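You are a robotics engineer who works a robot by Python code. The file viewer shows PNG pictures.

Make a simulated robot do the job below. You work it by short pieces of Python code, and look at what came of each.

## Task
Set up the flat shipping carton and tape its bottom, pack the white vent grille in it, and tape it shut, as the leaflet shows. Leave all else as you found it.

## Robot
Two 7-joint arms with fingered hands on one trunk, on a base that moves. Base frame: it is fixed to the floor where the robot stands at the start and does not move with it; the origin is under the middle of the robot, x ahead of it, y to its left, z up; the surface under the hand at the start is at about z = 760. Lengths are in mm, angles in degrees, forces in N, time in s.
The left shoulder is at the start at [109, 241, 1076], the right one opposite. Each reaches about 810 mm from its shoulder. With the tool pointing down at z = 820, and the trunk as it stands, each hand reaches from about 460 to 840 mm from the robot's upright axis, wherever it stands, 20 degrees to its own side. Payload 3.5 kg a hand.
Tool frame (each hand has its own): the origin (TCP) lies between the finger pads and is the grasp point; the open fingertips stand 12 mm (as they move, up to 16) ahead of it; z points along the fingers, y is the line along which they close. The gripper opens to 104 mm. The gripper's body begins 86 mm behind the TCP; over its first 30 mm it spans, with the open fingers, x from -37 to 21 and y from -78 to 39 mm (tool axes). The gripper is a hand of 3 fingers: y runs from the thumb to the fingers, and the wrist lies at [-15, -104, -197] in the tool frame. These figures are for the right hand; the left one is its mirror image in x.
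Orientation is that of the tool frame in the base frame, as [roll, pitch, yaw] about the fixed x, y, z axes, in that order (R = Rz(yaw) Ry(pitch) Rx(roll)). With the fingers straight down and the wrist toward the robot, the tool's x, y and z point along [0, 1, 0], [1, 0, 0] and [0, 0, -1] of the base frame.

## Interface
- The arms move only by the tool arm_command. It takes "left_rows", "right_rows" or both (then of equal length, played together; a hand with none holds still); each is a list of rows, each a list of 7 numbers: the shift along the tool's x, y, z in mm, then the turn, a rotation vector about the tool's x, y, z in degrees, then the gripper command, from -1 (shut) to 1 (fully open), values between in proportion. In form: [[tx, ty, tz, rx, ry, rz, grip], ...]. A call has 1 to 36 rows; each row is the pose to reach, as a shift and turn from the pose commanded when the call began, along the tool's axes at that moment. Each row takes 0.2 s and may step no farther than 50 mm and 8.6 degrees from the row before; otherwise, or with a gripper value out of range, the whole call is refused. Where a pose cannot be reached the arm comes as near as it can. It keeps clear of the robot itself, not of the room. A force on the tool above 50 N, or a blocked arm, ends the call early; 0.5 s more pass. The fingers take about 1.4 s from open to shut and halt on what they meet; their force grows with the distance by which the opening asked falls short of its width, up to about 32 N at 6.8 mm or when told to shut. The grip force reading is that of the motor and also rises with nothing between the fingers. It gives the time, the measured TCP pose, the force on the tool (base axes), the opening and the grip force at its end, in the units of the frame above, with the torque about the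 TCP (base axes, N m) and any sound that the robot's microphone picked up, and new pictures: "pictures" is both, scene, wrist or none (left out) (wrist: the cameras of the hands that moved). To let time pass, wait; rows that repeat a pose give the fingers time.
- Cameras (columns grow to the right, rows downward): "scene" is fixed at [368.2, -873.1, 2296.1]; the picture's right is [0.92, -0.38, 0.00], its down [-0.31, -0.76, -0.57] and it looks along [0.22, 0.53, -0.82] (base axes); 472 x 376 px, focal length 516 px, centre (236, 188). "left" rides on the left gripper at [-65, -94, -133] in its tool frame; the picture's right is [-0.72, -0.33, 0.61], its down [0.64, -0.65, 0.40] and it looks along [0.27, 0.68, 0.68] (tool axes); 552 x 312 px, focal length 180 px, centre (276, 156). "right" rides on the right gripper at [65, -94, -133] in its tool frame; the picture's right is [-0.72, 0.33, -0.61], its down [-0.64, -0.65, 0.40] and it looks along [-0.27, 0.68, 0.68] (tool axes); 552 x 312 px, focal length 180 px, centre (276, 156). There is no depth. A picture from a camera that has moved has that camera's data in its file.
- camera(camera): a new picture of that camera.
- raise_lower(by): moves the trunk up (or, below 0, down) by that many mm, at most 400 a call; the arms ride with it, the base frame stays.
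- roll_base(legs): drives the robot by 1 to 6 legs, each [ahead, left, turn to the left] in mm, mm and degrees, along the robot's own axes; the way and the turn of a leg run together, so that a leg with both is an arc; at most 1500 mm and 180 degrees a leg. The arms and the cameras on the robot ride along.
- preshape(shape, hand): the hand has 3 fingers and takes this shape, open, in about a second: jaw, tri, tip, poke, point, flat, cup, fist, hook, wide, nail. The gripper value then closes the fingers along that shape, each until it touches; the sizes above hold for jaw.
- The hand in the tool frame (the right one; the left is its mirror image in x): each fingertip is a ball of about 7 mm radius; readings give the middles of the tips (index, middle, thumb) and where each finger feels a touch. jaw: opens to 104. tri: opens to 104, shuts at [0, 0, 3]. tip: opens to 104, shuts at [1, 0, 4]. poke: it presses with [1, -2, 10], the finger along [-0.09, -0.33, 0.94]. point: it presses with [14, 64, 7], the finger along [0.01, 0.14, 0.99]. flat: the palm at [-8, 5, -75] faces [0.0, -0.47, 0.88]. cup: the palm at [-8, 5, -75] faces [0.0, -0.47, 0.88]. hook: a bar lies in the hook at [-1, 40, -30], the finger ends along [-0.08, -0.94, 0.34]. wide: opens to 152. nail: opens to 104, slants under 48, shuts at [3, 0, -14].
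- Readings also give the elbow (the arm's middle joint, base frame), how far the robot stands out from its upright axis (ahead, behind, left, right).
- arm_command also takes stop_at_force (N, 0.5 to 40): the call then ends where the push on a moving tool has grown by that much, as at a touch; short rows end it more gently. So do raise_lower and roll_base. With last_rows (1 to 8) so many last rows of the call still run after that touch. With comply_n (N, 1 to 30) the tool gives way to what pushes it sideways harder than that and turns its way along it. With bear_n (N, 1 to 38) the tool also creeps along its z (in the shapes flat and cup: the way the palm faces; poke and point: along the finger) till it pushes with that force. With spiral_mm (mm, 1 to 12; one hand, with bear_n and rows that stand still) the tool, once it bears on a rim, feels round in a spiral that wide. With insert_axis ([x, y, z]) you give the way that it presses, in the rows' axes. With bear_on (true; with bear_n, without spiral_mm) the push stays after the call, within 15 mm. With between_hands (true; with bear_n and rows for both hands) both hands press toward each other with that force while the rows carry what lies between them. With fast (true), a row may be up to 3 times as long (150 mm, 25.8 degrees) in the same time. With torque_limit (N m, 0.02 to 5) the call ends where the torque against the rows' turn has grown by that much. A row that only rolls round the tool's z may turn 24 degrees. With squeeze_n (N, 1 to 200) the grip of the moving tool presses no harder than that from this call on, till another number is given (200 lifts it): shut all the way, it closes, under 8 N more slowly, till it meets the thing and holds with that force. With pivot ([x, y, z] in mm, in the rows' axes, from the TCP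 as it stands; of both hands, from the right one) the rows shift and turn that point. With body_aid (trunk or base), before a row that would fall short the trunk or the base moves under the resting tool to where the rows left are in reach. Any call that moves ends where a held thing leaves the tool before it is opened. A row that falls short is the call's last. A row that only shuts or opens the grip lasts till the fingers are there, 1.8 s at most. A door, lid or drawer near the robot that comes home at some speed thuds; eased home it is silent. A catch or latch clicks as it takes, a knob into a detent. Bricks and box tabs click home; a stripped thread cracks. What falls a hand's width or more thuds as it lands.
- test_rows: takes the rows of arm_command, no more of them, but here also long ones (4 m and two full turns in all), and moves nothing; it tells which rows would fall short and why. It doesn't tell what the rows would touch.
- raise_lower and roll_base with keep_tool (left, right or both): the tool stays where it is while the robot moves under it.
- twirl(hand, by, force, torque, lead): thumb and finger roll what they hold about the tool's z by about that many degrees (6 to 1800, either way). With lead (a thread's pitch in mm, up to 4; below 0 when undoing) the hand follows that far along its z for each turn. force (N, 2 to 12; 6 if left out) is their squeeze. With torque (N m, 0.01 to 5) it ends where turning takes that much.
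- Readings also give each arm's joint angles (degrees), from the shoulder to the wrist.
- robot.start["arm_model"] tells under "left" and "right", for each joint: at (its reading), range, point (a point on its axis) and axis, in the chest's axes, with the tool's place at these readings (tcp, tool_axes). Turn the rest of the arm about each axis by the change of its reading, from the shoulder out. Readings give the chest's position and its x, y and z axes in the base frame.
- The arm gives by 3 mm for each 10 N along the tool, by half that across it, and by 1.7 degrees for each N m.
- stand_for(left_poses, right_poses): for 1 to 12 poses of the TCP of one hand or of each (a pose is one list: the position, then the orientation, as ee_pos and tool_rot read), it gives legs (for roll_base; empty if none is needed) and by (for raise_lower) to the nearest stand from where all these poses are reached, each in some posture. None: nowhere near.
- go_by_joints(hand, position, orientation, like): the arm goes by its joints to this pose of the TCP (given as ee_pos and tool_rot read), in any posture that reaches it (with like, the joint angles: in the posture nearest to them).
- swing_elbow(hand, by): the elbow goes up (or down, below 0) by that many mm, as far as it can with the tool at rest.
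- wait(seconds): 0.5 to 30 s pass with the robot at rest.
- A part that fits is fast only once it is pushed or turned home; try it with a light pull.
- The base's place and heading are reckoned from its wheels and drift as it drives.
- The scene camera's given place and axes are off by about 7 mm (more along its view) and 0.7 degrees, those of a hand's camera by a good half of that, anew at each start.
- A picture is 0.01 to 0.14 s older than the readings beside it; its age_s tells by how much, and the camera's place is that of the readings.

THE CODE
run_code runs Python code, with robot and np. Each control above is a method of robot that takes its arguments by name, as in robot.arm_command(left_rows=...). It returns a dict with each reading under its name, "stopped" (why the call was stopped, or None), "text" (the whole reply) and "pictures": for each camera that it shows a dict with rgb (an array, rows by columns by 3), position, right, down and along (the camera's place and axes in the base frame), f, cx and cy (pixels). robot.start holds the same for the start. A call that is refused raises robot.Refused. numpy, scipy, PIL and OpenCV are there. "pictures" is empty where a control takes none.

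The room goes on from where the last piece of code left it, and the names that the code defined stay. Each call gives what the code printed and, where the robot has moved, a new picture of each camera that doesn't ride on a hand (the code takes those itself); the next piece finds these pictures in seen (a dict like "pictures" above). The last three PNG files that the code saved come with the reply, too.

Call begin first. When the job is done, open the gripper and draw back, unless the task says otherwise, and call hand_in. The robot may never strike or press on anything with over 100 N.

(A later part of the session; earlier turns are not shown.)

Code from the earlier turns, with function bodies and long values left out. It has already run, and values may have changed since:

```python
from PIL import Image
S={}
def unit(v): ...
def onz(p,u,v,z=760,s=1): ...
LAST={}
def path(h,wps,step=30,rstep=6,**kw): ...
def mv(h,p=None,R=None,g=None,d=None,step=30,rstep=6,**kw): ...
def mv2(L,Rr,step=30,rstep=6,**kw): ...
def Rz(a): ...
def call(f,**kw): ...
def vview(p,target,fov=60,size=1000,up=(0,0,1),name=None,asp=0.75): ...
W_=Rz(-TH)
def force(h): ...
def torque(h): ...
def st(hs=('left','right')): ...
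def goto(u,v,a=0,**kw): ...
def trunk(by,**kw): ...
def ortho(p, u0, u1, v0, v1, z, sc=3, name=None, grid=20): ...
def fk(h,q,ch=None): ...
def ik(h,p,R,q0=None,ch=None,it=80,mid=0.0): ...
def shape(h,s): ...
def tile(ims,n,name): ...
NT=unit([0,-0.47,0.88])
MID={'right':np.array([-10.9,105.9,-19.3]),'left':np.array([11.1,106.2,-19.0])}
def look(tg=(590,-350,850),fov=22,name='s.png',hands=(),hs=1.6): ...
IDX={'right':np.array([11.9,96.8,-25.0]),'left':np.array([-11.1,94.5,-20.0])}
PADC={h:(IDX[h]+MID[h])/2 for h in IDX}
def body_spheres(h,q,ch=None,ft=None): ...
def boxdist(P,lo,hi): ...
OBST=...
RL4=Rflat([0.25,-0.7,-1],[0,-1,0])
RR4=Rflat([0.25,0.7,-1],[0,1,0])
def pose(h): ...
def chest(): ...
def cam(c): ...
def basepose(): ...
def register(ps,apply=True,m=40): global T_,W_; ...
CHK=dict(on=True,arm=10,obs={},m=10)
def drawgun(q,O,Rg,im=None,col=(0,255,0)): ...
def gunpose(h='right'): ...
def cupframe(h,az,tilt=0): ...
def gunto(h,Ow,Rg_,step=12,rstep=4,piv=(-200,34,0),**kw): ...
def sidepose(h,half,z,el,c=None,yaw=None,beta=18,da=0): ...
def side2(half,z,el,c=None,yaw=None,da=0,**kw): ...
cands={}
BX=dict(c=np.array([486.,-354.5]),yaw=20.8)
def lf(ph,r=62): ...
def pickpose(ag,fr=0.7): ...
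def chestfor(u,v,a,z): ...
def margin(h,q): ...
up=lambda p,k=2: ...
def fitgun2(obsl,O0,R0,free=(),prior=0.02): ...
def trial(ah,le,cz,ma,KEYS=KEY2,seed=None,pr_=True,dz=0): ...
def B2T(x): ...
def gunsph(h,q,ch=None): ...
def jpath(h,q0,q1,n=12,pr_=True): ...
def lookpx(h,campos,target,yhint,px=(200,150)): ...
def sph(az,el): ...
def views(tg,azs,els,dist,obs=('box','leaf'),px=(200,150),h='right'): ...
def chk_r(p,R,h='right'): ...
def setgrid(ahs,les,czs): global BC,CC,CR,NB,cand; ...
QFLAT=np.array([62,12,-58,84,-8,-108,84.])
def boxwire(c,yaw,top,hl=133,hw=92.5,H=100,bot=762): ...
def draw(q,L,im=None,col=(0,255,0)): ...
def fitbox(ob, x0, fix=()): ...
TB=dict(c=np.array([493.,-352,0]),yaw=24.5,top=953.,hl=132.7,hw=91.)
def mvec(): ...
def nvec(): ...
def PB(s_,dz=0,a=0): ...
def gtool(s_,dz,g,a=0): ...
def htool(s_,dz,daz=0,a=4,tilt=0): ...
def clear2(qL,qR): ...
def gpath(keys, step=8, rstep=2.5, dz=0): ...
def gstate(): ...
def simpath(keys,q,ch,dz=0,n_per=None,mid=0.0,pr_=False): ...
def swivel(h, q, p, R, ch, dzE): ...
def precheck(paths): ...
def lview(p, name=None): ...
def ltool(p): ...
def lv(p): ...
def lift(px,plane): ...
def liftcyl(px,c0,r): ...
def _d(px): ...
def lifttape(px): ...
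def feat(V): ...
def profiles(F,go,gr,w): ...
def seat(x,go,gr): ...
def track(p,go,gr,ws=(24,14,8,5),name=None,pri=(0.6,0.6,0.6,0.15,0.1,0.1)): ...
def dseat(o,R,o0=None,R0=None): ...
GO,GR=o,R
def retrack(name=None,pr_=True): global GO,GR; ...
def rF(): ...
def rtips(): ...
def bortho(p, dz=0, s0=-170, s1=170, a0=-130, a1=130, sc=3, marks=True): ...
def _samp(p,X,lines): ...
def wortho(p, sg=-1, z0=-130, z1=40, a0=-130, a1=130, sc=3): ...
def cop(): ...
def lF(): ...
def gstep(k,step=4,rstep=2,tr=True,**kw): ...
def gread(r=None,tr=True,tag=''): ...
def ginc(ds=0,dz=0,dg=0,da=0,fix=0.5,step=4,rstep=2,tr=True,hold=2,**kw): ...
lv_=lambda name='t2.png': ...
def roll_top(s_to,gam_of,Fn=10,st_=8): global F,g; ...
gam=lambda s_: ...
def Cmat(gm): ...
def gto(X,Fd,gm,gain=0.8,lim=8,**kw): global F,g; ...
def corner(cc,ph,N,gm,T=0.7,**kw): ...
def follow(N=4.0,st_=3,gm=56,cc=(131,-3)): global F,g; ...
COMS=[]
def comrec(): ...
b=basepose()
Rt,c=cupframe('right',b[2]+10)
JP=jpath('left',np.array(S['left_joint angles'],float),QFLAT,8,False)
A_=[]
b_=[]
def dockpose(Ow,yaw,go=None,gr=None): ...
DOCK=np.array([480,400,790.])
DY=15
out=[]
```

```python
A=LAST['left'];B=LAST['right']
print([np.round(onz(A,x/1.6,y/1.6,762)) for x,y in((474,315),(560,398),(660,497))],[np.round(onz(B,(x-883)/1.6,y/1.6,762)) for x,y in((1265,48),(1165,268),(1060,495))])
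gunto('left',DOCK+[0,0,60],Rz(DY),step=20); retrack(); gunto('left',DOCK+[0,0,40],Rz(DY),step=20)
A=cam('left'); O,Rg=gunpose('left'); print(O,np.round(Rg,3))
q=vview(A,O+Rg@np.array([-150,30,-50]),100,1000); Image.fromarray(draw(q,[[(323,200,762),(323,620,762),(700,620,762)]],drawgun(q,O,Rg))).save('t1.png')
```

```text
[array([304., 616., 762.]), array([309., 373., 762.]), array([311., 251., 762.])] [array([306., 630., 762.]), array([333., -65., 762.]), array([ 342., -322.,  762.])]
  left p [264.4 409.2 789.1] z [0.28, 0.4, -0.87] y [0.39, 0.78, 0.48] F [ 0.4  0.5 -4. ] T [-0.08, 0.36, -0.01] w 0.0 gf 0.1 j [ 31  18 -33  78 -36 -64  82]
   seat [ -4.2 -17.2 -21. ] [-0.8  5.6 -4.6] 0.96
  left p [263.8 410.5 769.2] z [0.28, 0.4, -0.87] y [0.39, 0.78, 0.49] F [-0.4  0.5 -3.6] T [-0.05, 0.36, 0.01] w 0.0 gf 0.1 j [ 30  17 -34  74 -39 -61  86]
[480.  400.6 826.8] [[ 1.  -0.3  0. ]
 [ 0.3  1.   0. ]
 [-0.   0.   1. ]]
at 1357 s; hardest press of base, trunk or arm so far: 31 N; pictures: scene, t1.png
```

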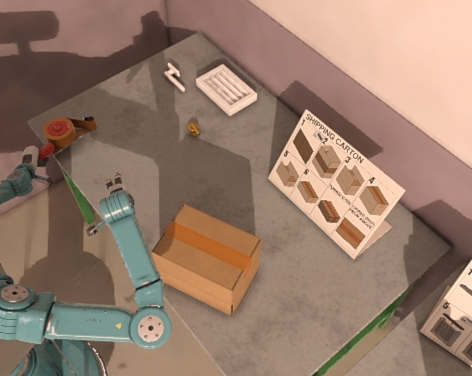

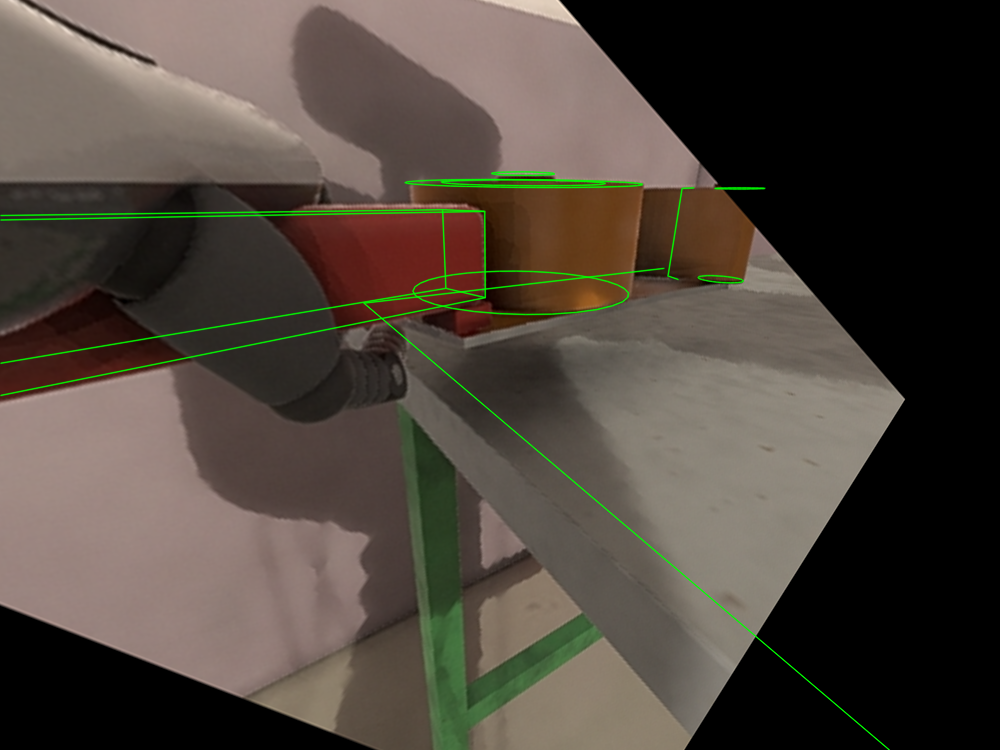

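```python
print([np.round(onz(q,x,y,762),1) for x,y in((735,665),(600,540),(470,420))])
register([cam('right')],apply=False,m=60)
Image.fromarray(ortho(A,240,440,250,650,762,2.5)).save('t1.png'); Image.fromarray(ortho(cam('right'),240,440,-400,650,762,1.5,grid=50)).save('t2.png')
```

```text
[array([313.7, 274.7, 762. ]), array([313.1, 312.7, 762. ]), array([311.8, 389.1, 762. ])]
register n [35] shift [5.32, -0.08, -1.23] sd [0.97, 6.47, 0.34] med px 0.27
at 1357 s; hardest press of base, trunk or arm so far: 31 N; pictures: t1.png, t2.png
```

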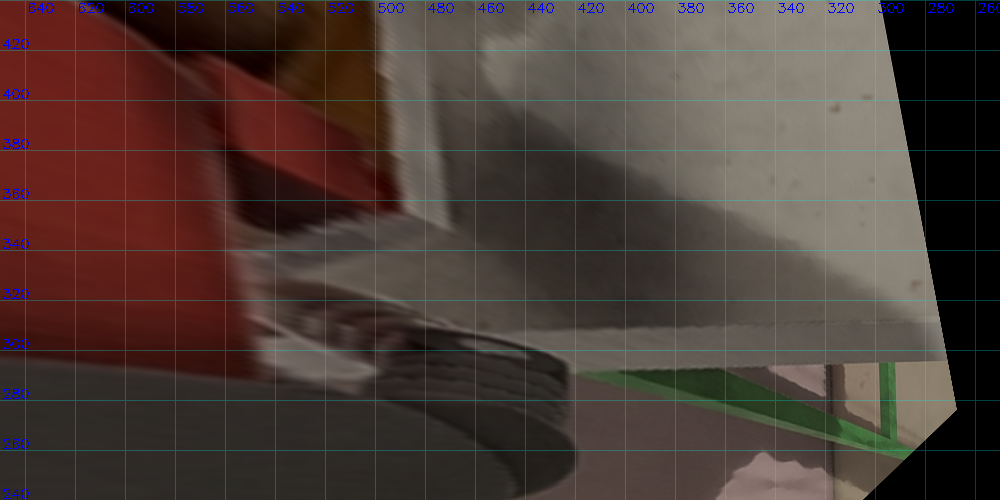

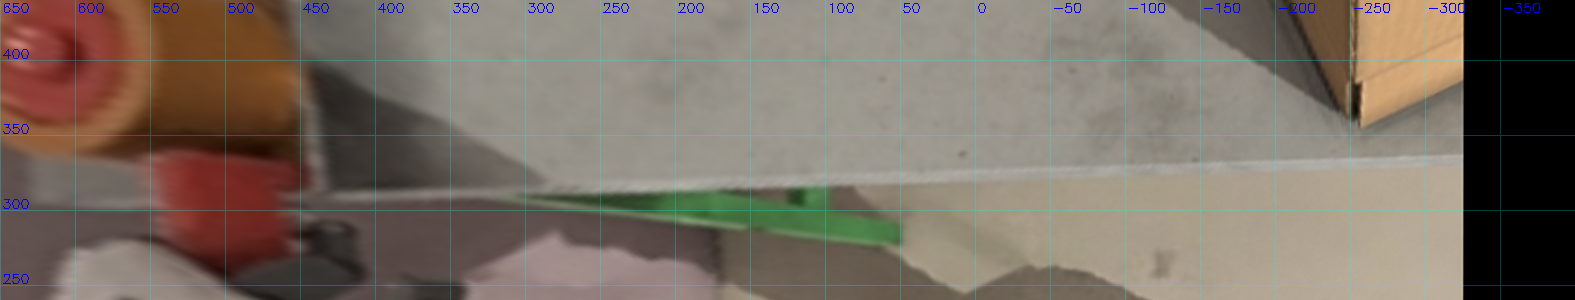

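```python
register([cam('right')],m=60)
DOCK=np.array([482,390,790.])
gunto('left',DOCK+[0,0,12],Rz(DY),step=10); retrack()
for dz in (6,2,-2,-5,-8,-11):
    gunto('left',DOCK+[0,0,dz],Rz(DY),step=3,quiet=True,stop_at_force=7); call('wait',seconds=0.6); F=W_@np.array(S['left_mean force'])
    print(dz,np.round(gunpose('left')[0],1),np.round(F,1),np.round(torque('left'),2).tolist())
    if F[2]>-0.8: break
retrack(); O,Rg=gunpose('left'); print(O,np.round(Rg,3).tolist())
A=cam('left'); vview(A,O+Rg@np.array([-150,30,-20]),100,1000,name='t1.png');
```

```text
register n [34] shift [5.3, 1.2, -1.3] sd [0.97, 6.46, 0.33] med px 0.22
  left p [266.7 398.4 742.4] z [0.29, 0.39, -0.87] y [0.39, 0.78, 0.48] F [ 1.  -0.9 -4.8] T [-0.04, 0.36, -0.01] w 0.0 gf 0.0 j [ 29  17 -35  71 -42 -59  92]
   seat [ -4.  -17.  -21.2] [-0.9  5.6 -4.6] 0.91
6 [481.5 388.3 796.1] [ 0.1  0.1 -3.8] [-0.08, 0.38, -0.02]
2 [481.6 387.1 792.9] [ 0.1 -0.1 -3.9] [-0.09, 0.37, 0.0]
-2 [482.1 388.9 791.5] [0.6 1.6 1.6] [0.0, 0.05, 0.09]
   seat [ -3.8 -16.5 -19.6] [-0.8  5.2 -4.4] 0.88
[481.9 389.3 793. ] [[0.965, -0.262, -0.012], [0.262, 0.965, -0.004], [0.013, 0.001, 1.0]]
at 1363 s; hardest press of base, trunk or arm so far: 31 N; pictures: scene, t1.png
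```

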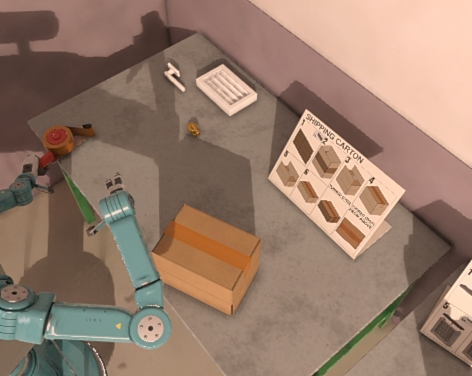

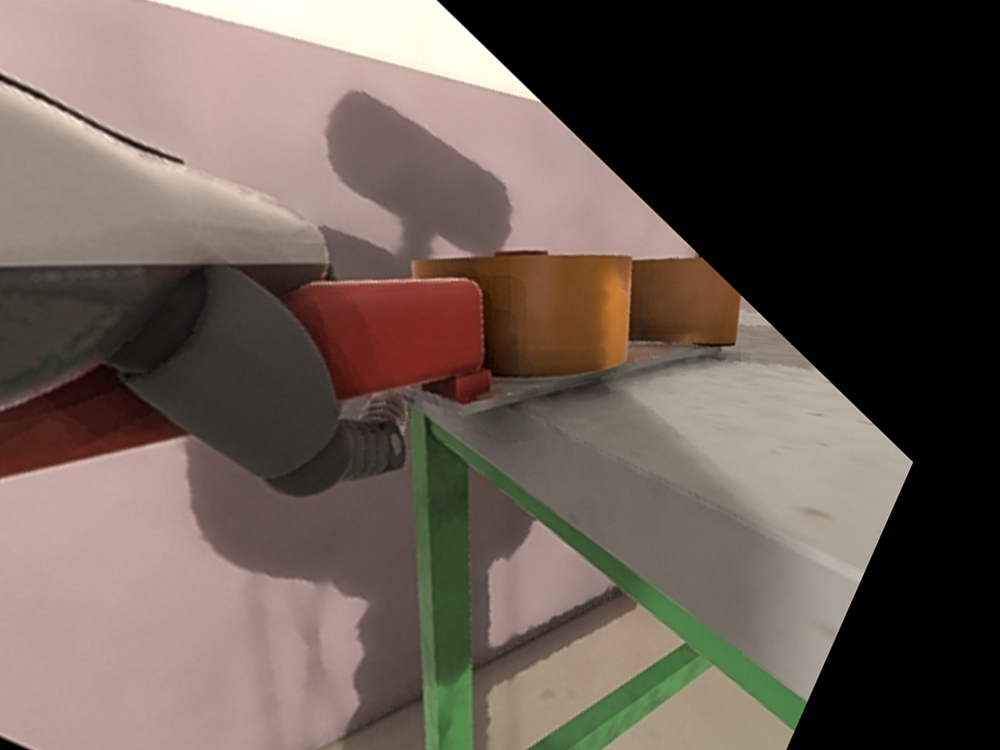

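```python
mv('left',d=[0,0,0.8],quiet=True); GO_2,GR_2=GO.copy(),GR.copy(); DOCKO,DOCKR=gunpose('left'); DOCKTOOL=pose('left'); DOCKBASE=basepose()
shape('left','jaw'); st(['left']); print(S['left_fingertips'],S.get('left_touch'))
A=cam('left'); o,R,f=track(A,GO,GR); print(dseat(o,R,GO,GR),f)
vview(A,O+Rg@np.array([-150,30,-20]),100,1000,name='t1.png'); look(O+Rg@np.array([-150,30,0]),14);
```

```text
left p [266.9 399.4 731. ] z [0.3, 0.4, -0.87] y [0.38, 0.78, 0.49] F [-1.2 -0.6  1.8] T [-0.05, 0.01, 0.05] w 93.6 gf 0.1 j [ 29  16 -35  67 -44 -58  95]
[[-6.8, 55.1, 3.9], [11.5, 55.9, 4.1], [-1.6, -56.2, 2.2]] [[-5.0, -11.3, -52.2], [6.8, -9.9, -52.6], [-11.5, -22.4, -58.1]]
(array([-2. , -5.9,  5. ]), array([-0.3, -2.1, -2.4])) 0.8888888888888888
at 1365 s; hardest press of base, trunk or arm so far: 31 N; pictures: scene, t1.png, s.png
```

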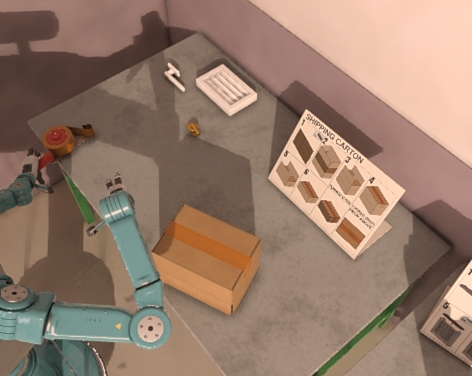

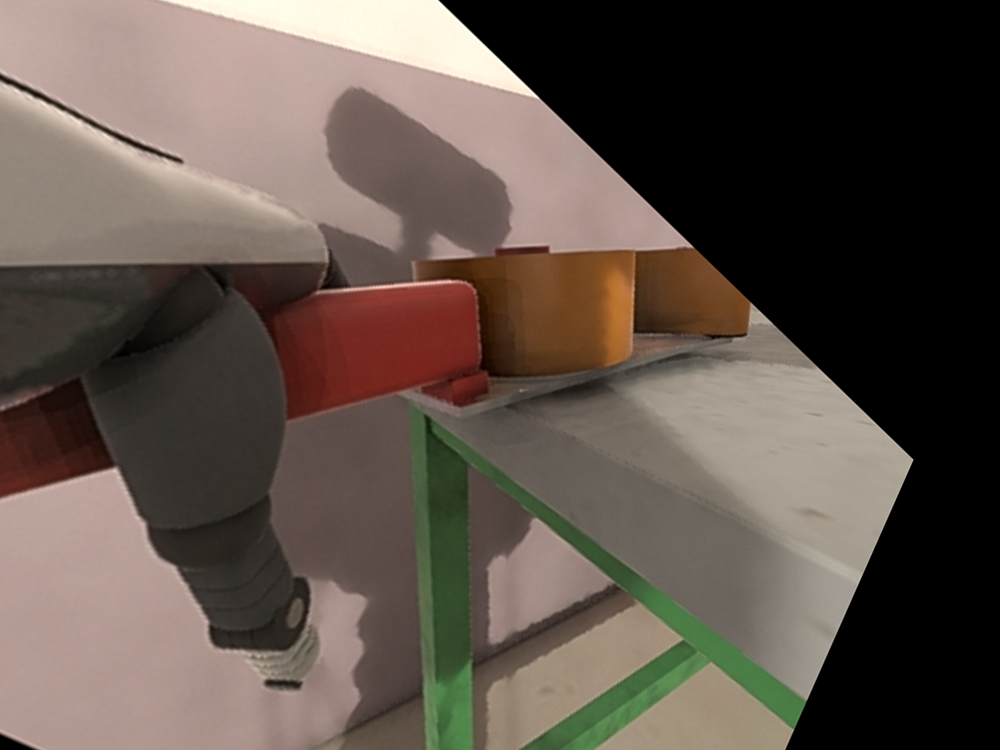

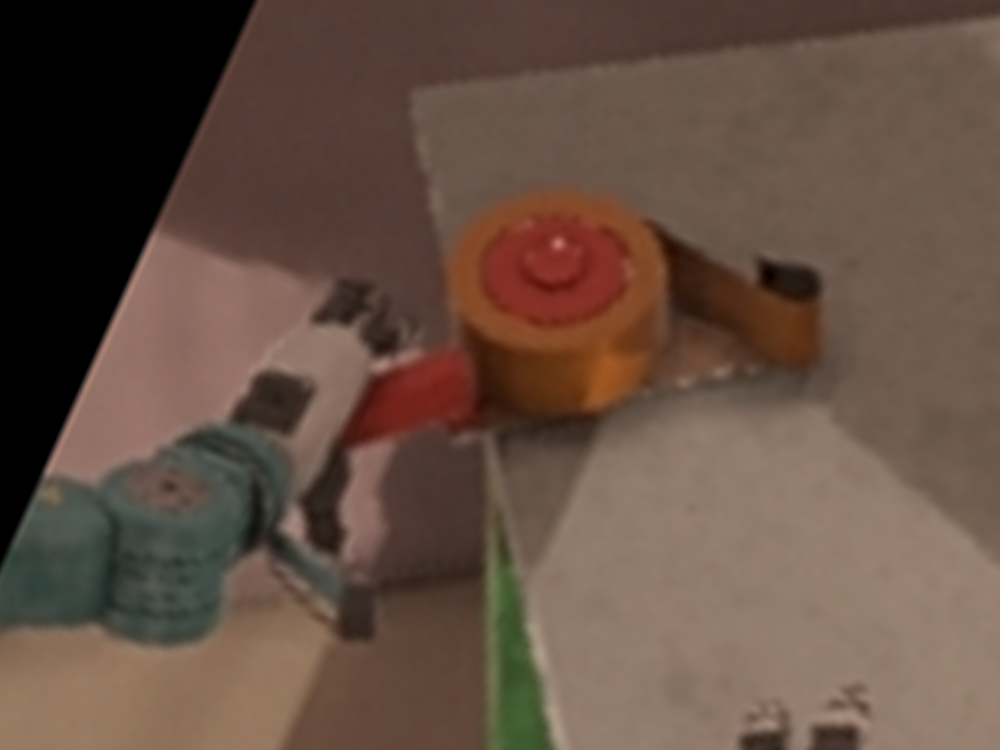

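```python
HASGUN=False
dw=Rz(DY)@unit(np.array([-0.33,-0.42,0.85]))
for L_ in (6,8,16,30,30,30):
    mv('left',d=dw*L_,step=4,quiet=True,stop_at_force=4); print(L_,np.round(force('left'),1),LAST['r']['stopped'])
    if LAST['r']['stopped']: break
A=cam('left'); s=look(O+Rg@np.array([-150,30,0]),14)
q=vview(A,DOCKO+DOCKR@np.array([-150,30,0]),90,1000); Image.fromarray(drawgun(q,DOCKO,DOCKR)).save('t1.png')
```

```text
6 [ 0.2  0.9 -0.1] None
8 [-0.5 -0.6 -0.1] None
16 [-0.2  0.8  0.4] None
30 [-0.5  0.3  0.1] None
30 [-0.8  0.3  0.1] None
30 [-0.1 -0.1 -0.4] None
at 1375 s; hardest press of base, trunk or arm so far: 31 N; pictures: scene, s.png, t1.png
```

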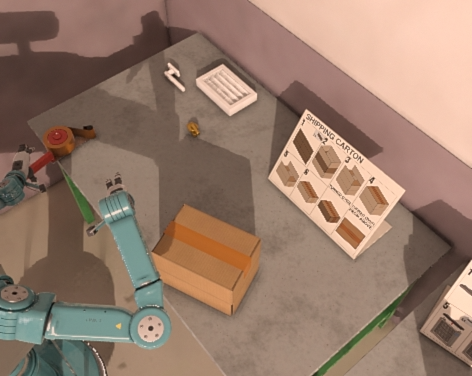

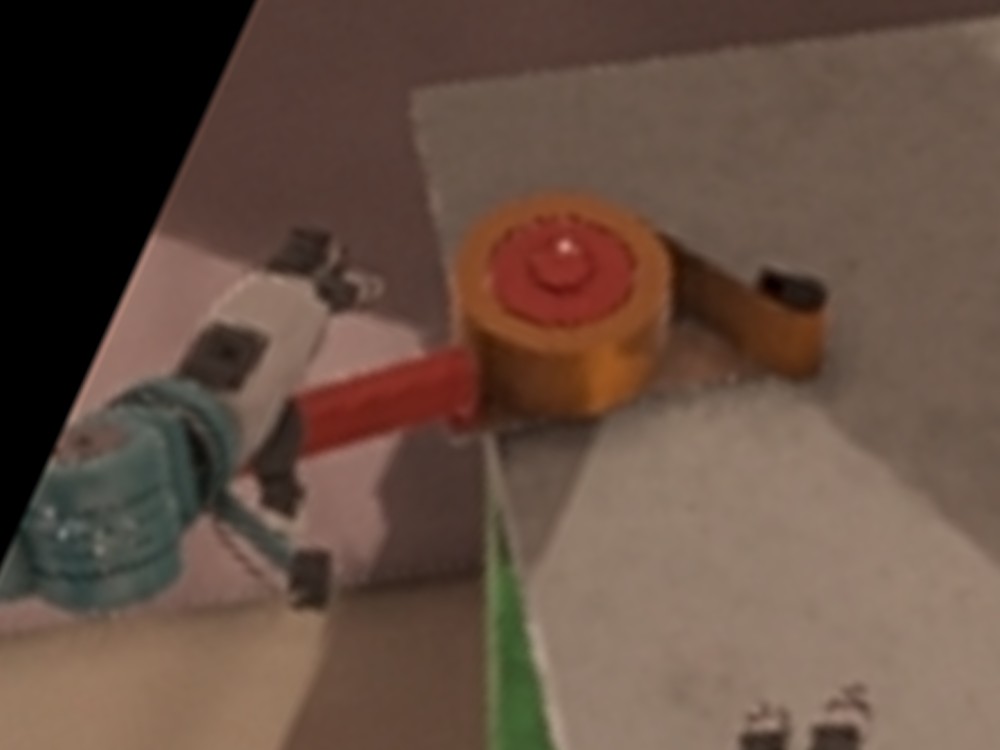

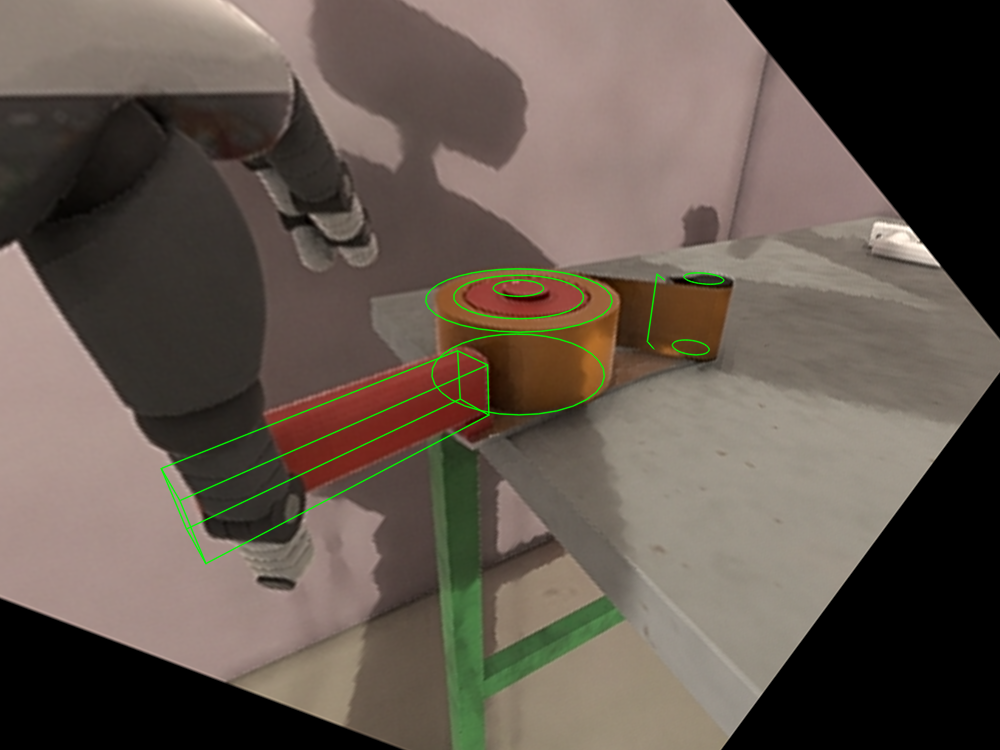

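```python
mv('left',d=[0,-60,160]); 
CHK['obs']['gun']=([170,330,762],[500,500,822])
print(BX,PADC,MID,IDX,RL4,RR4,{k:v for k,v in cands.items() if k in('L1','R1')},NT)
```

```text
left p [238.  279.8 994.3] z [0.3, 0.4, -0.86] y [0.38, 0.78, 0.5] F [ 0.5  0.9 -0.5] T [-0.07, -0.03, 0.03] w 104.0 gf 0.0 j [  35   11  -36  120  -38 -104   55]
{'c': array([ 486. , -354.5]), 'yaw': 20.8} {'right': array([  0.5, 101.3, -22.1]), 'left': array([  0. , 100.3, -19.5])} {'right': array([-10.9, 105.9, -19.3]), 'left': array([ 11.1, 106.2, -19. ])} {'right': array([ 11.9,  96.8, -25. ]), 'left': array([-11.1,  94.5, -20. ])} [[-1.   0.2 -0. ]
 [ 0.  -0.1 -1. ]
 [-0.2 -1.   0.1]] [[ 1.   0.2 -0. ]
 [ 0.   0.1  1. ]
 [ 0.2 -1.   0.1]] {'L1': array([[-0.6,  0.4, -0.7],
       [ 0.6, -0.4, -0.7],
       [-0.6, -0.8,  0. ]]), 'R1': array([[-0.3,  0.8, -0.6],
       [ 0.9,  0.5,  0.1],
       [ 0.4, -0.4, -0.8]])} [ 0.  -0.5  0.9]
at 1376 s; hardest press of base, trunk or arm so far: 31 N; pictures: scene
```

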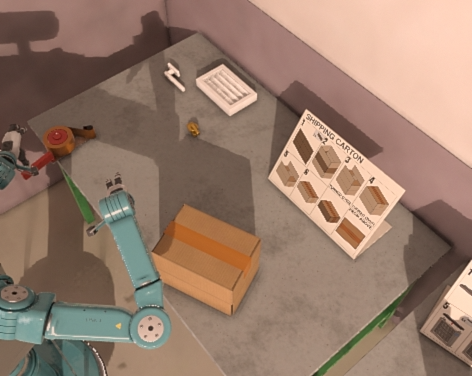

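```python
BX['c']=np.array([494.,-352]); BX['yaw']=24.5
def sidetool(h,half,z,el,**kw):
    pt,R=sidepose(h,half,z,el,**kw); return pt-R@PADC[h],R
SEQ=[(200,1050,10),(170,888,5),(138,888,5),(138,950,5),(138,950,50),(138,950,105),(138,853,100),(175,853,100),(175,870,50),(175,853,8),(138,853,8),(138,930,50),(138,930,105),(138,828,100),(180,828,100),(180,1000,90)]
out=[]
for D in (520,580,640,700):
  for hd in (24.5,10):
    for cz in (1100,1160,1220,1290):
        bp=np.r_[BX['c'],0]-Rz(24.5)@[D,0,0]; ch=chestfor(bp[0],bp[1],hd,cz); mm={}; cl=999
        for h in('left','right'):
            q=np.array([30,50,0,100,60,-60,20.]); m_=99
            for k in SEQ:
                q,e1,e2_=ik(h,*sidetool(h,*k),q,ch,it=30,mid=0.3); m_=min(m_,margin(h,q)-e1-e2_)
                P,r,t=body_spheres(h,q,ch,ft=[IDX[h],MID[h],[0,-20,-50]]); arm=np.array([x in('upper','fore','palm','cam') for x in t]); cl=min(cl,(boxdist(P,*OBST['table'])-r)[arm].min())
            mm[h]=round(m_)
        out.append((min(mm.values()),D,hd,cz,mm,round(cl),np.round(bp[:2])))
for o in sorted(out,key=lambda o:-o[0])[:10]: print(o)
```

```text
(15, 520, 24.5, 1290, {'left': 18, 'right': 15}, 67, array([  21., -568.]))
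(11, 580, 24.5, 1160, {'left': 14, 'right': 11}, 67, array([ -34., -593.]))
(10, 520, 24.5, 1220, {'left': 12, 'right': 10}, 67, array([  21., -568.]))
(9, 580, 24.5, 1220, {'left': 14, 'right': 9}, 67, array([ -34., -593.]))
(7, 580, 24.5, 1100, {'left': 7, 'right': 7}, 48, array([ -34., -593.]))
(4, 520, 10, 1220, {'left': 4, 'right': 8}, 67, array([  21., -568.]))
(-1, 520, 24.5, 1160, {'left': 1, 'right': -1}, 67, array([  21., -568.]))
(-14, 580, 10, 1100, {'left': -8, 'right': -14}, 48, array([ -34., -593.]))
(-14, 640, 24.5, 1100, {'left': 2, 'right': -14}, 50, array([ -88., -617.]))
(-22, 520, 10, 1160, {'left': -22, 'right': 12}, 67, array([  21., -568.]))
at 1376 s; hardest press of base, trunk or arm so far: 31 N; pictures: none, as the robot has not moved
```

```python
SEQ=[(200,1050,10),(170,888,0),(138,888,0),(138,940,0),(138,940,50),(138,940,95),(138,853,95),(175,853,95),(175,870,50),(175,853,5),(138,853,5),(138,920,50),(138,920,98),(138,828,98),(180,828,98),(180,980,80)]
for D,cz in((540,1250),(560,1200)):
    bp=np.r_[BX['c'],0]-Rz(24.5)@[D,0,0]; ch=chestfor(bp[0],bp[1],24.5,cz); print(D,cz,bp)
    for h in('right',):
        q=np.array([30,50,0,100,60,-60,20.])
        for k in SEQ:
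            q,e1,e2_=ik(h,*sidetool(h,*k),q,ch,it=30,mid=0.0); print(k,np.round(q),round(e1),round(margin(h,q)),np.round(fk(h,q,ch)[2][3]))
```

```text
540 1250 [   2.6 -575.9    0. ]
(200, 1050, 10) [ -2.  23.   7. 124.  71. -53.  49.] 0 20 [ 203. -884.  972.]
(170, 888, 0) [ -6.   9.   2.  90. 102. -44. -17.] 0 32 [ 156. -826.  951.]
(138, 888, 0) [ -6.   7.  -1.  91.  99. -41. -16.] 0 30 [ 148. -812.  949.]
(138, 940, 0) [ -7.  12.  -4. 103.  90. -37.   0.] 0 35 [ 153. -837.  953.]
(138, 940, 50) [ 17.  17.  -6. 114.  55. -83.  87.] 0 30 [ 274. -811.  976.]
(138, 940, 95) [  52.   12.  -12.   68.   66. -111.  107.] 0 4 [ 392. -725. 1079.]
(138, 853, 95) [  47.   11.  -14.   59.   62. -102.   96.] 0 13 [ 377. -728. 1058.]
(175, 853, 95) [  48.   15.  -12.   57.   64. -104.   93.] 0 11 [ 384. -745. 1063.]
(175, 870, 50) [ 11.  20.  -3. 105.  60. -75.  74.] 0 39 [ 251. -837.  972.]
(175, 853, 5) [ -5.  10.   2.  85. 100. -45. -14.] 0 33 [ 160. -825.  951.]
(138, 853, 5) [ -5.   7.  -1.  87.  96. -42. -13.] 0 30 [ 152. -810.  948.]
(138, 920, 50) [ 15.  18.  -7. 112.  55. -80.  85.] 0 32 [ 266. -817.  974.]
(138, 920, 98) [  53.   11.  -13.   61.   65. -110.  105.] 0 5 [ 395. -721. 1084.]
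(138, 828, 98) [  50.   10.  -15.   48.   62. -100.   92.] 0 15 [ 384. -718. 1069.]
(180, 828, 98) [  51.   14.  -14.   45.   63. -102.   87.] 0 13 [ 392. -736. 1076.]
(180, 980, 80) [  44.   19.   -7.   89.   69. -110.  106.] 0 5 [ 380. -774. 1056.]
560 1200 [ -15.6 -584.2    0. ]
(200, 1050, 10) [  7.  26.   8. 129.  69. -58.  60.] 0 15 [ 232. -885.  929.]
(170, 888, 0) [ -3.  14.  -1. 101.  96. -39.  -2.] 0 37 [ 159. -852.  905.]
(138, 888, 0) [ -3.  12.  -4. 102.  91. -36.  -0.] 0 35 [ 154. -839.  902.]
(138, 940, 0) [ -2.  17.  -6. 112.  80. -34.  18.] 0 32 [ 167. -857.  907.]
(138, 940, 50) [ 27.  17.  -5. 117.  57. -91.  93.] 0 24 [ 299. -801.  938.]
(138, 940, 95) [  61.   14.  -15.   69.   72. -113.  114.] 0 2 [ 407. -729. 1053.]
(138, 853, 95) [  54.   14.  -17.   64.   69. -105.  104.] 0 10 [ 389. -737. 1022.]
(175, 853, 95) [  55.   18.  -16.   63.   70. -107.  100.] 0 8 [ 394. -755. 1027.]
(175, 870, 50) [ 19.  25.  -5. 110.  63. -78.  83.] 0 34 [ 276. -852.  936.]
(175, 853, 5) [ -3.  17.  -3.  98.  96. -38.   0.] 0 40 [ 166. -861.  908.]
(138, 853, 5) [ -2.  14.  -7.  99.  91. -34.   3.] 0 37 [ 161. -847.  904.]
(138, 920, 50) [ 25.  20.  -8. 116.  58. -85.  93.] 0 28 [ 294. -819.  938.]
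(138, 920, 98) [  62.   13.  -15.   63.   70. -113.  111.] 0 2 [ 406. -723. 1054.]
(138, 828, 98) [  56.   13.  -17.   56.   67. -104.  100.] 0 11 [ 390. -726. 1027.]
(180, 828, 98) [  56.   16.  -16.   53.   68. -106.   96.] 0 9 [ 398. -746. 1033.]
(180, 980, 80) [  55.   21.   -9.   89.   74. -113.  112.] 0 2 [ 399. -773. 1033.]
at 1376 s; hardest press of base, trunk or arm so far: 31 N; pictures: none, as the robot has not moved
```

```python
trunk(40)
def relside(h,half,z,el,ah=545):
    b=basepose(); return sidetool(h,half,z,el,c=B2T([ah,0,0])[:2],yaw=b[2])
mv('left',d=[0,0,70],quiet=True)
mv2(relside('left',215,1075,20),relside('right',215,1075,20))
shape('left','flat'); shape('right','flat')
goto(-170,-620,24.5); goto(-2,-578,24.5); st()
A=cam('left');B=cam('right'); register([A,B],apply=False)
s=look((494,-352,900),26,hands=('left','right'))
```

```text
chest [-135.9 -108.8 1239. ] [-334.0, 420.0]
  left p [ 177.2  218.5 1111. ] z [0.57, -0.82, -0.02] y [0.77, 0.54, -0.35] F [-0.9  0.4  0.7] T [0.01, 0.01, 0.0] w 104.0 gf 0.0 j [ 12  12  18 130  67 -77  73]
  right p [ 314.8 -107.1 1096.5] z [-0.28, 0.93, -0.22] y [0.94, 0.22, -0.26] F [-0.2 -0.3  0.8] T [0.0, 0.0, -0.03] w 58.2 gf 0.1 j [  9  61  -7 129  76 -35  83]
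base [-167.4 -632.    24.1]
base [   3.9 -575.8   24.4]
  left p [ 345.3 -226.9 1112.8] z [0.58, -0.82, -0.02] y [0.76, 0.55, -0.35] F [0.2 0.6 0.7] T [0.0, 0.01, 0.01] w 0.1 gf 0.1 j [ 12  12  18 129  67 -77  73]
  right p [ 487.5 -552.8 1095.7] z [-0.3, 0.93, -0.22] y [0.94, 0.24, -0.25] F [ 0.  -0.6  0. ] T [0.01, -0.01, -0.02] w 0.0 gf 0.0 j [  9  61  -7 129  76 -35  83]
register n [86, 59] shift [-0.53, 3.0, 0.89] sd [0.51, 2.05, 0.12] med px 0.26
at 1390 s; hardest press of base, trunk or arm so far: 31 N; pictures: scene, s.png, h.png
```

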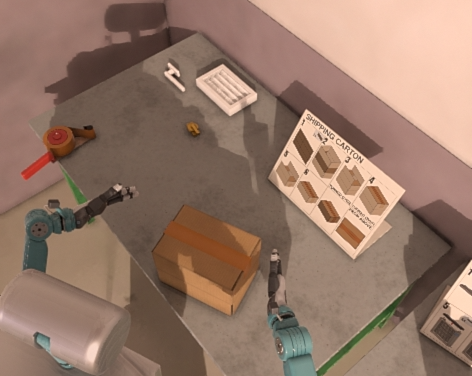

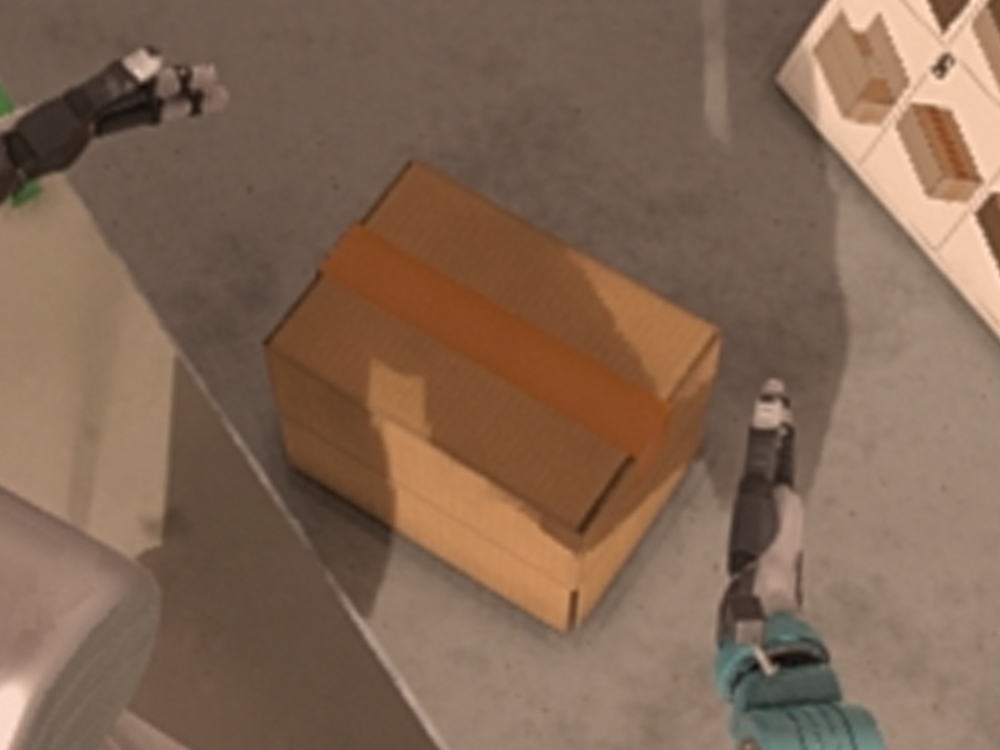

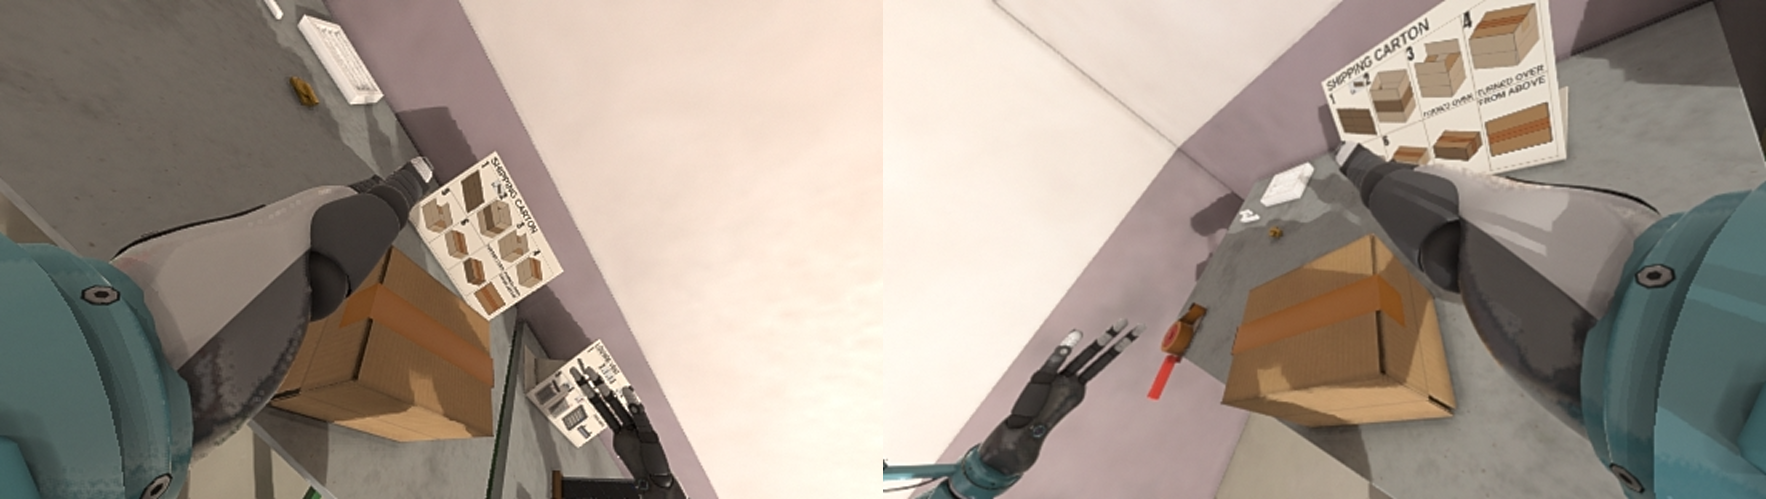

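```python
register([A,B]); BOXOBS=CHK['obs'].pop('box',None)
side2(215,960,5); A=cam('left');B=cam('right')
TB['c']=np.array([495,-351,0.]); TB['top']=953.5
VA=vview(A,PB(60,-60),80,900,asp=1); VB=vview(B,PB(-60,-60),80,900,asp=1); L=boxwire(TB['c'],TB['yaw'],TB['top'],TB['hl'],TB['hw'],105)
tile([draw(VA,L),draw(VB,L)],2,'t1.png'); tile([wortho(A,1),wortho(B,-1)],2,'t2.png')
```

```text
register n [86, 59] shift [-0.53, 3.0, 0.89] sd [0.51, 2.05, 0.12] med px 0.26
  left p [ 335.9 -229.1  970.7] z [0.57, -0.82, 0.03] y [0.82, 0.57, -0.11] F [-0.1 -1.1 -0.4] T [-0.0, -0.02, 0.01] w 0.1 gf 0.1 j [ -4  13  10 107  94 -50  20]
  right p [ 478.1 -553.4  956. ] z [-0.25, 0.95, -0.17] y [0.97, 0.25, -0.0] F [ 0.5  0.4 -0.1] T [0.01, -0.01, -0.02] w 0.0 gf 0.1 j [ -8  39  -7 111 108 -25  10]
at 1392 s; hardest press of base, trunk or arm so far: 31 N; pictures: scene, t1.png, t2.png
```

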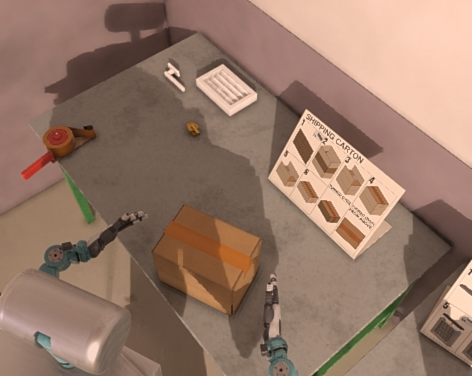

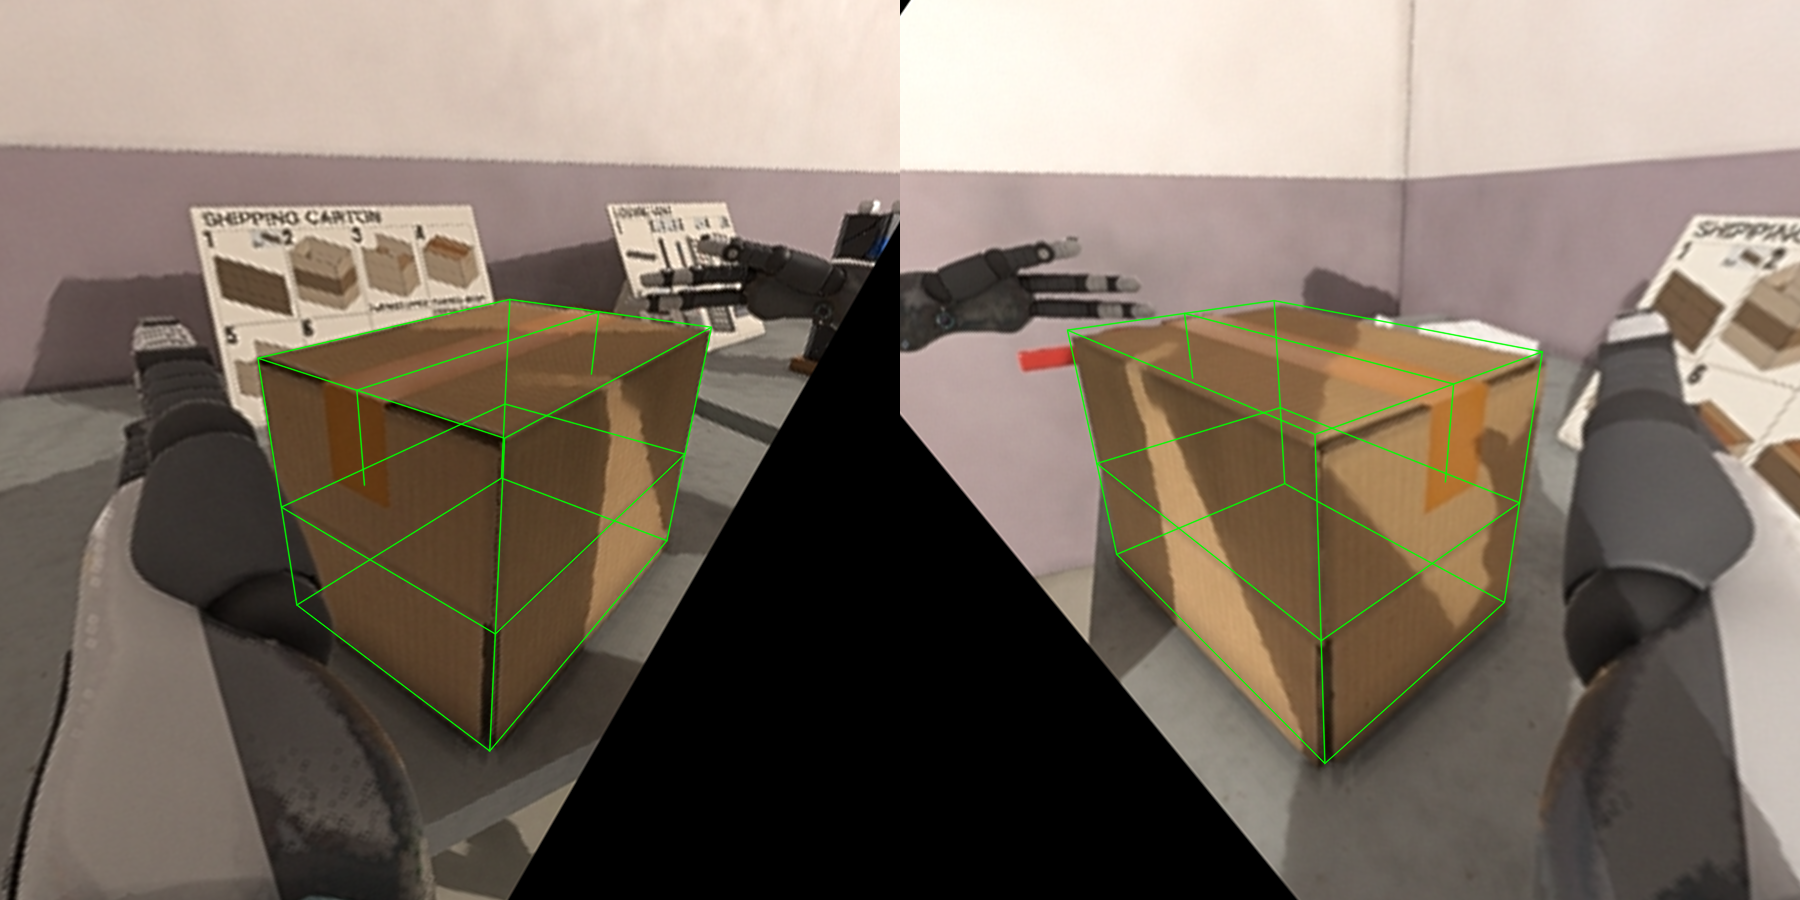

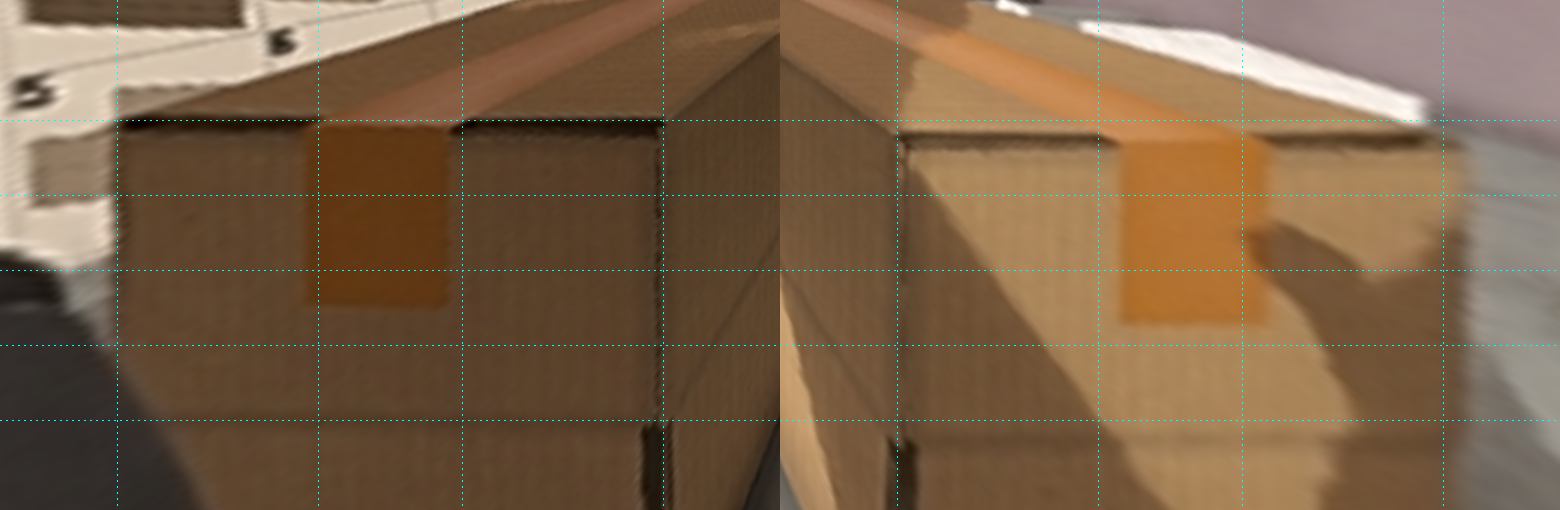

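```python
BX['c']=np.array([496.,-352])
side2(170,889,-8,quiet=True); side2(145,889,-8,step=6,quiet=True,stop_at_force=6)
def sq():
    m=Rz(BX['yaw']+90)@np.array([1,0,0.]); fl,fr=force('left'),force('right'); return round(fl@m,1),round(-fr@m,1),round(fl[2]+fr[2],1)
print(sq())
for half in (140,136,133,130,127,124):
    side2(half,889,-8,step=3,quiet=True,stop_at_force=12); f=sq(); print(half,f)
    if min(f[:2])>7.5: break
HALF=half; print(S['left_touch'],S['right_touch'])
```

```text
(np.float64(0.1), np.float64(-0.3), np.float64(1.1))
140 (np.float64(0.3), np.float64(0.8), np.float64(0.0))
136 (np.float64(1.7), np.float64(2.1), np.float64(-0.9))
133 (np.float64(5.5), np.float64(5.8), np.float64(-0.5))
130 (np.float64(7.2), np.float64(7.2), np.float64(-2.2))
127 (np.float64(9.6), np.float64(10.0), np.float64(-0.7))
[[-12.2, 97.1, -20.3], [11.5, 107.5, -17.9], None] [[12.1, 97.2, -22.2], [-9.8, 106.1, -15.1], None]
at 1399 s; hardest press of base, trunk or arm so far: 31 N; pictures: scene
```

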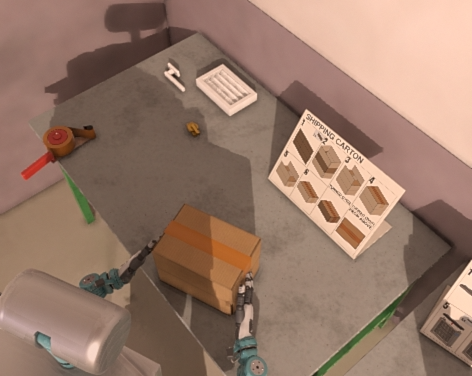

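```python
side2(HALF,936,-8,step=10,quiet=True); print(sq())
side2(HALF,936,45,step=10,rstep=3,quiet=True); print(sq())
side2(HALF,905,85,step=10,rstep=3,quiet=True); print(sq()); st()
def sideview(p,sg,z,name=None):
    TB['c']=np.r_[BX['c'],0]; t=TB['top']; TB['top']=z+50; im=wortho(p,sg,-200,110,-160,160,2); TB['top']=t; return im
A=cam('left');B=cam('right'); tile([sideview(A,1,905),sideview(B,-1,905)],2,'t1.png'); s=look((494,-352,880),24)
```

```text
(np.float64(12.5), np.float64(12.5), np.float64(-3.1))
(np.float64(12.3), np.float64(11.2), np.float64(-0.7))
(np.float64(13.8), np.float64(12.9), np.float64(-1.3))
  left p [ 452.5 -266.6  996.6] z [0.46, -0.86, -0.21] y [-0.03, 0.22, -0.98] F [-7.1 12.  -1.9] T [1.13, 0.63, -0.03] w 0.2 gf 0.0 j [ 112   34 -135   87  159  -34   94]
  right p [ 516.  -447.1  996.7] z [-0.52, 0.82, -0.24] y [0.24, -0.12, -0.96] F [  6.9 -11.    0.6] T [-1.02, -0.53, -0.29] w 96.0 gf 0.1 j [ 112   37 -135   86  158  -40   83]
at 1409 s; hardest press of base, trunk or arm so far: 31 N; pictures: scene, t1.png, s.png
```

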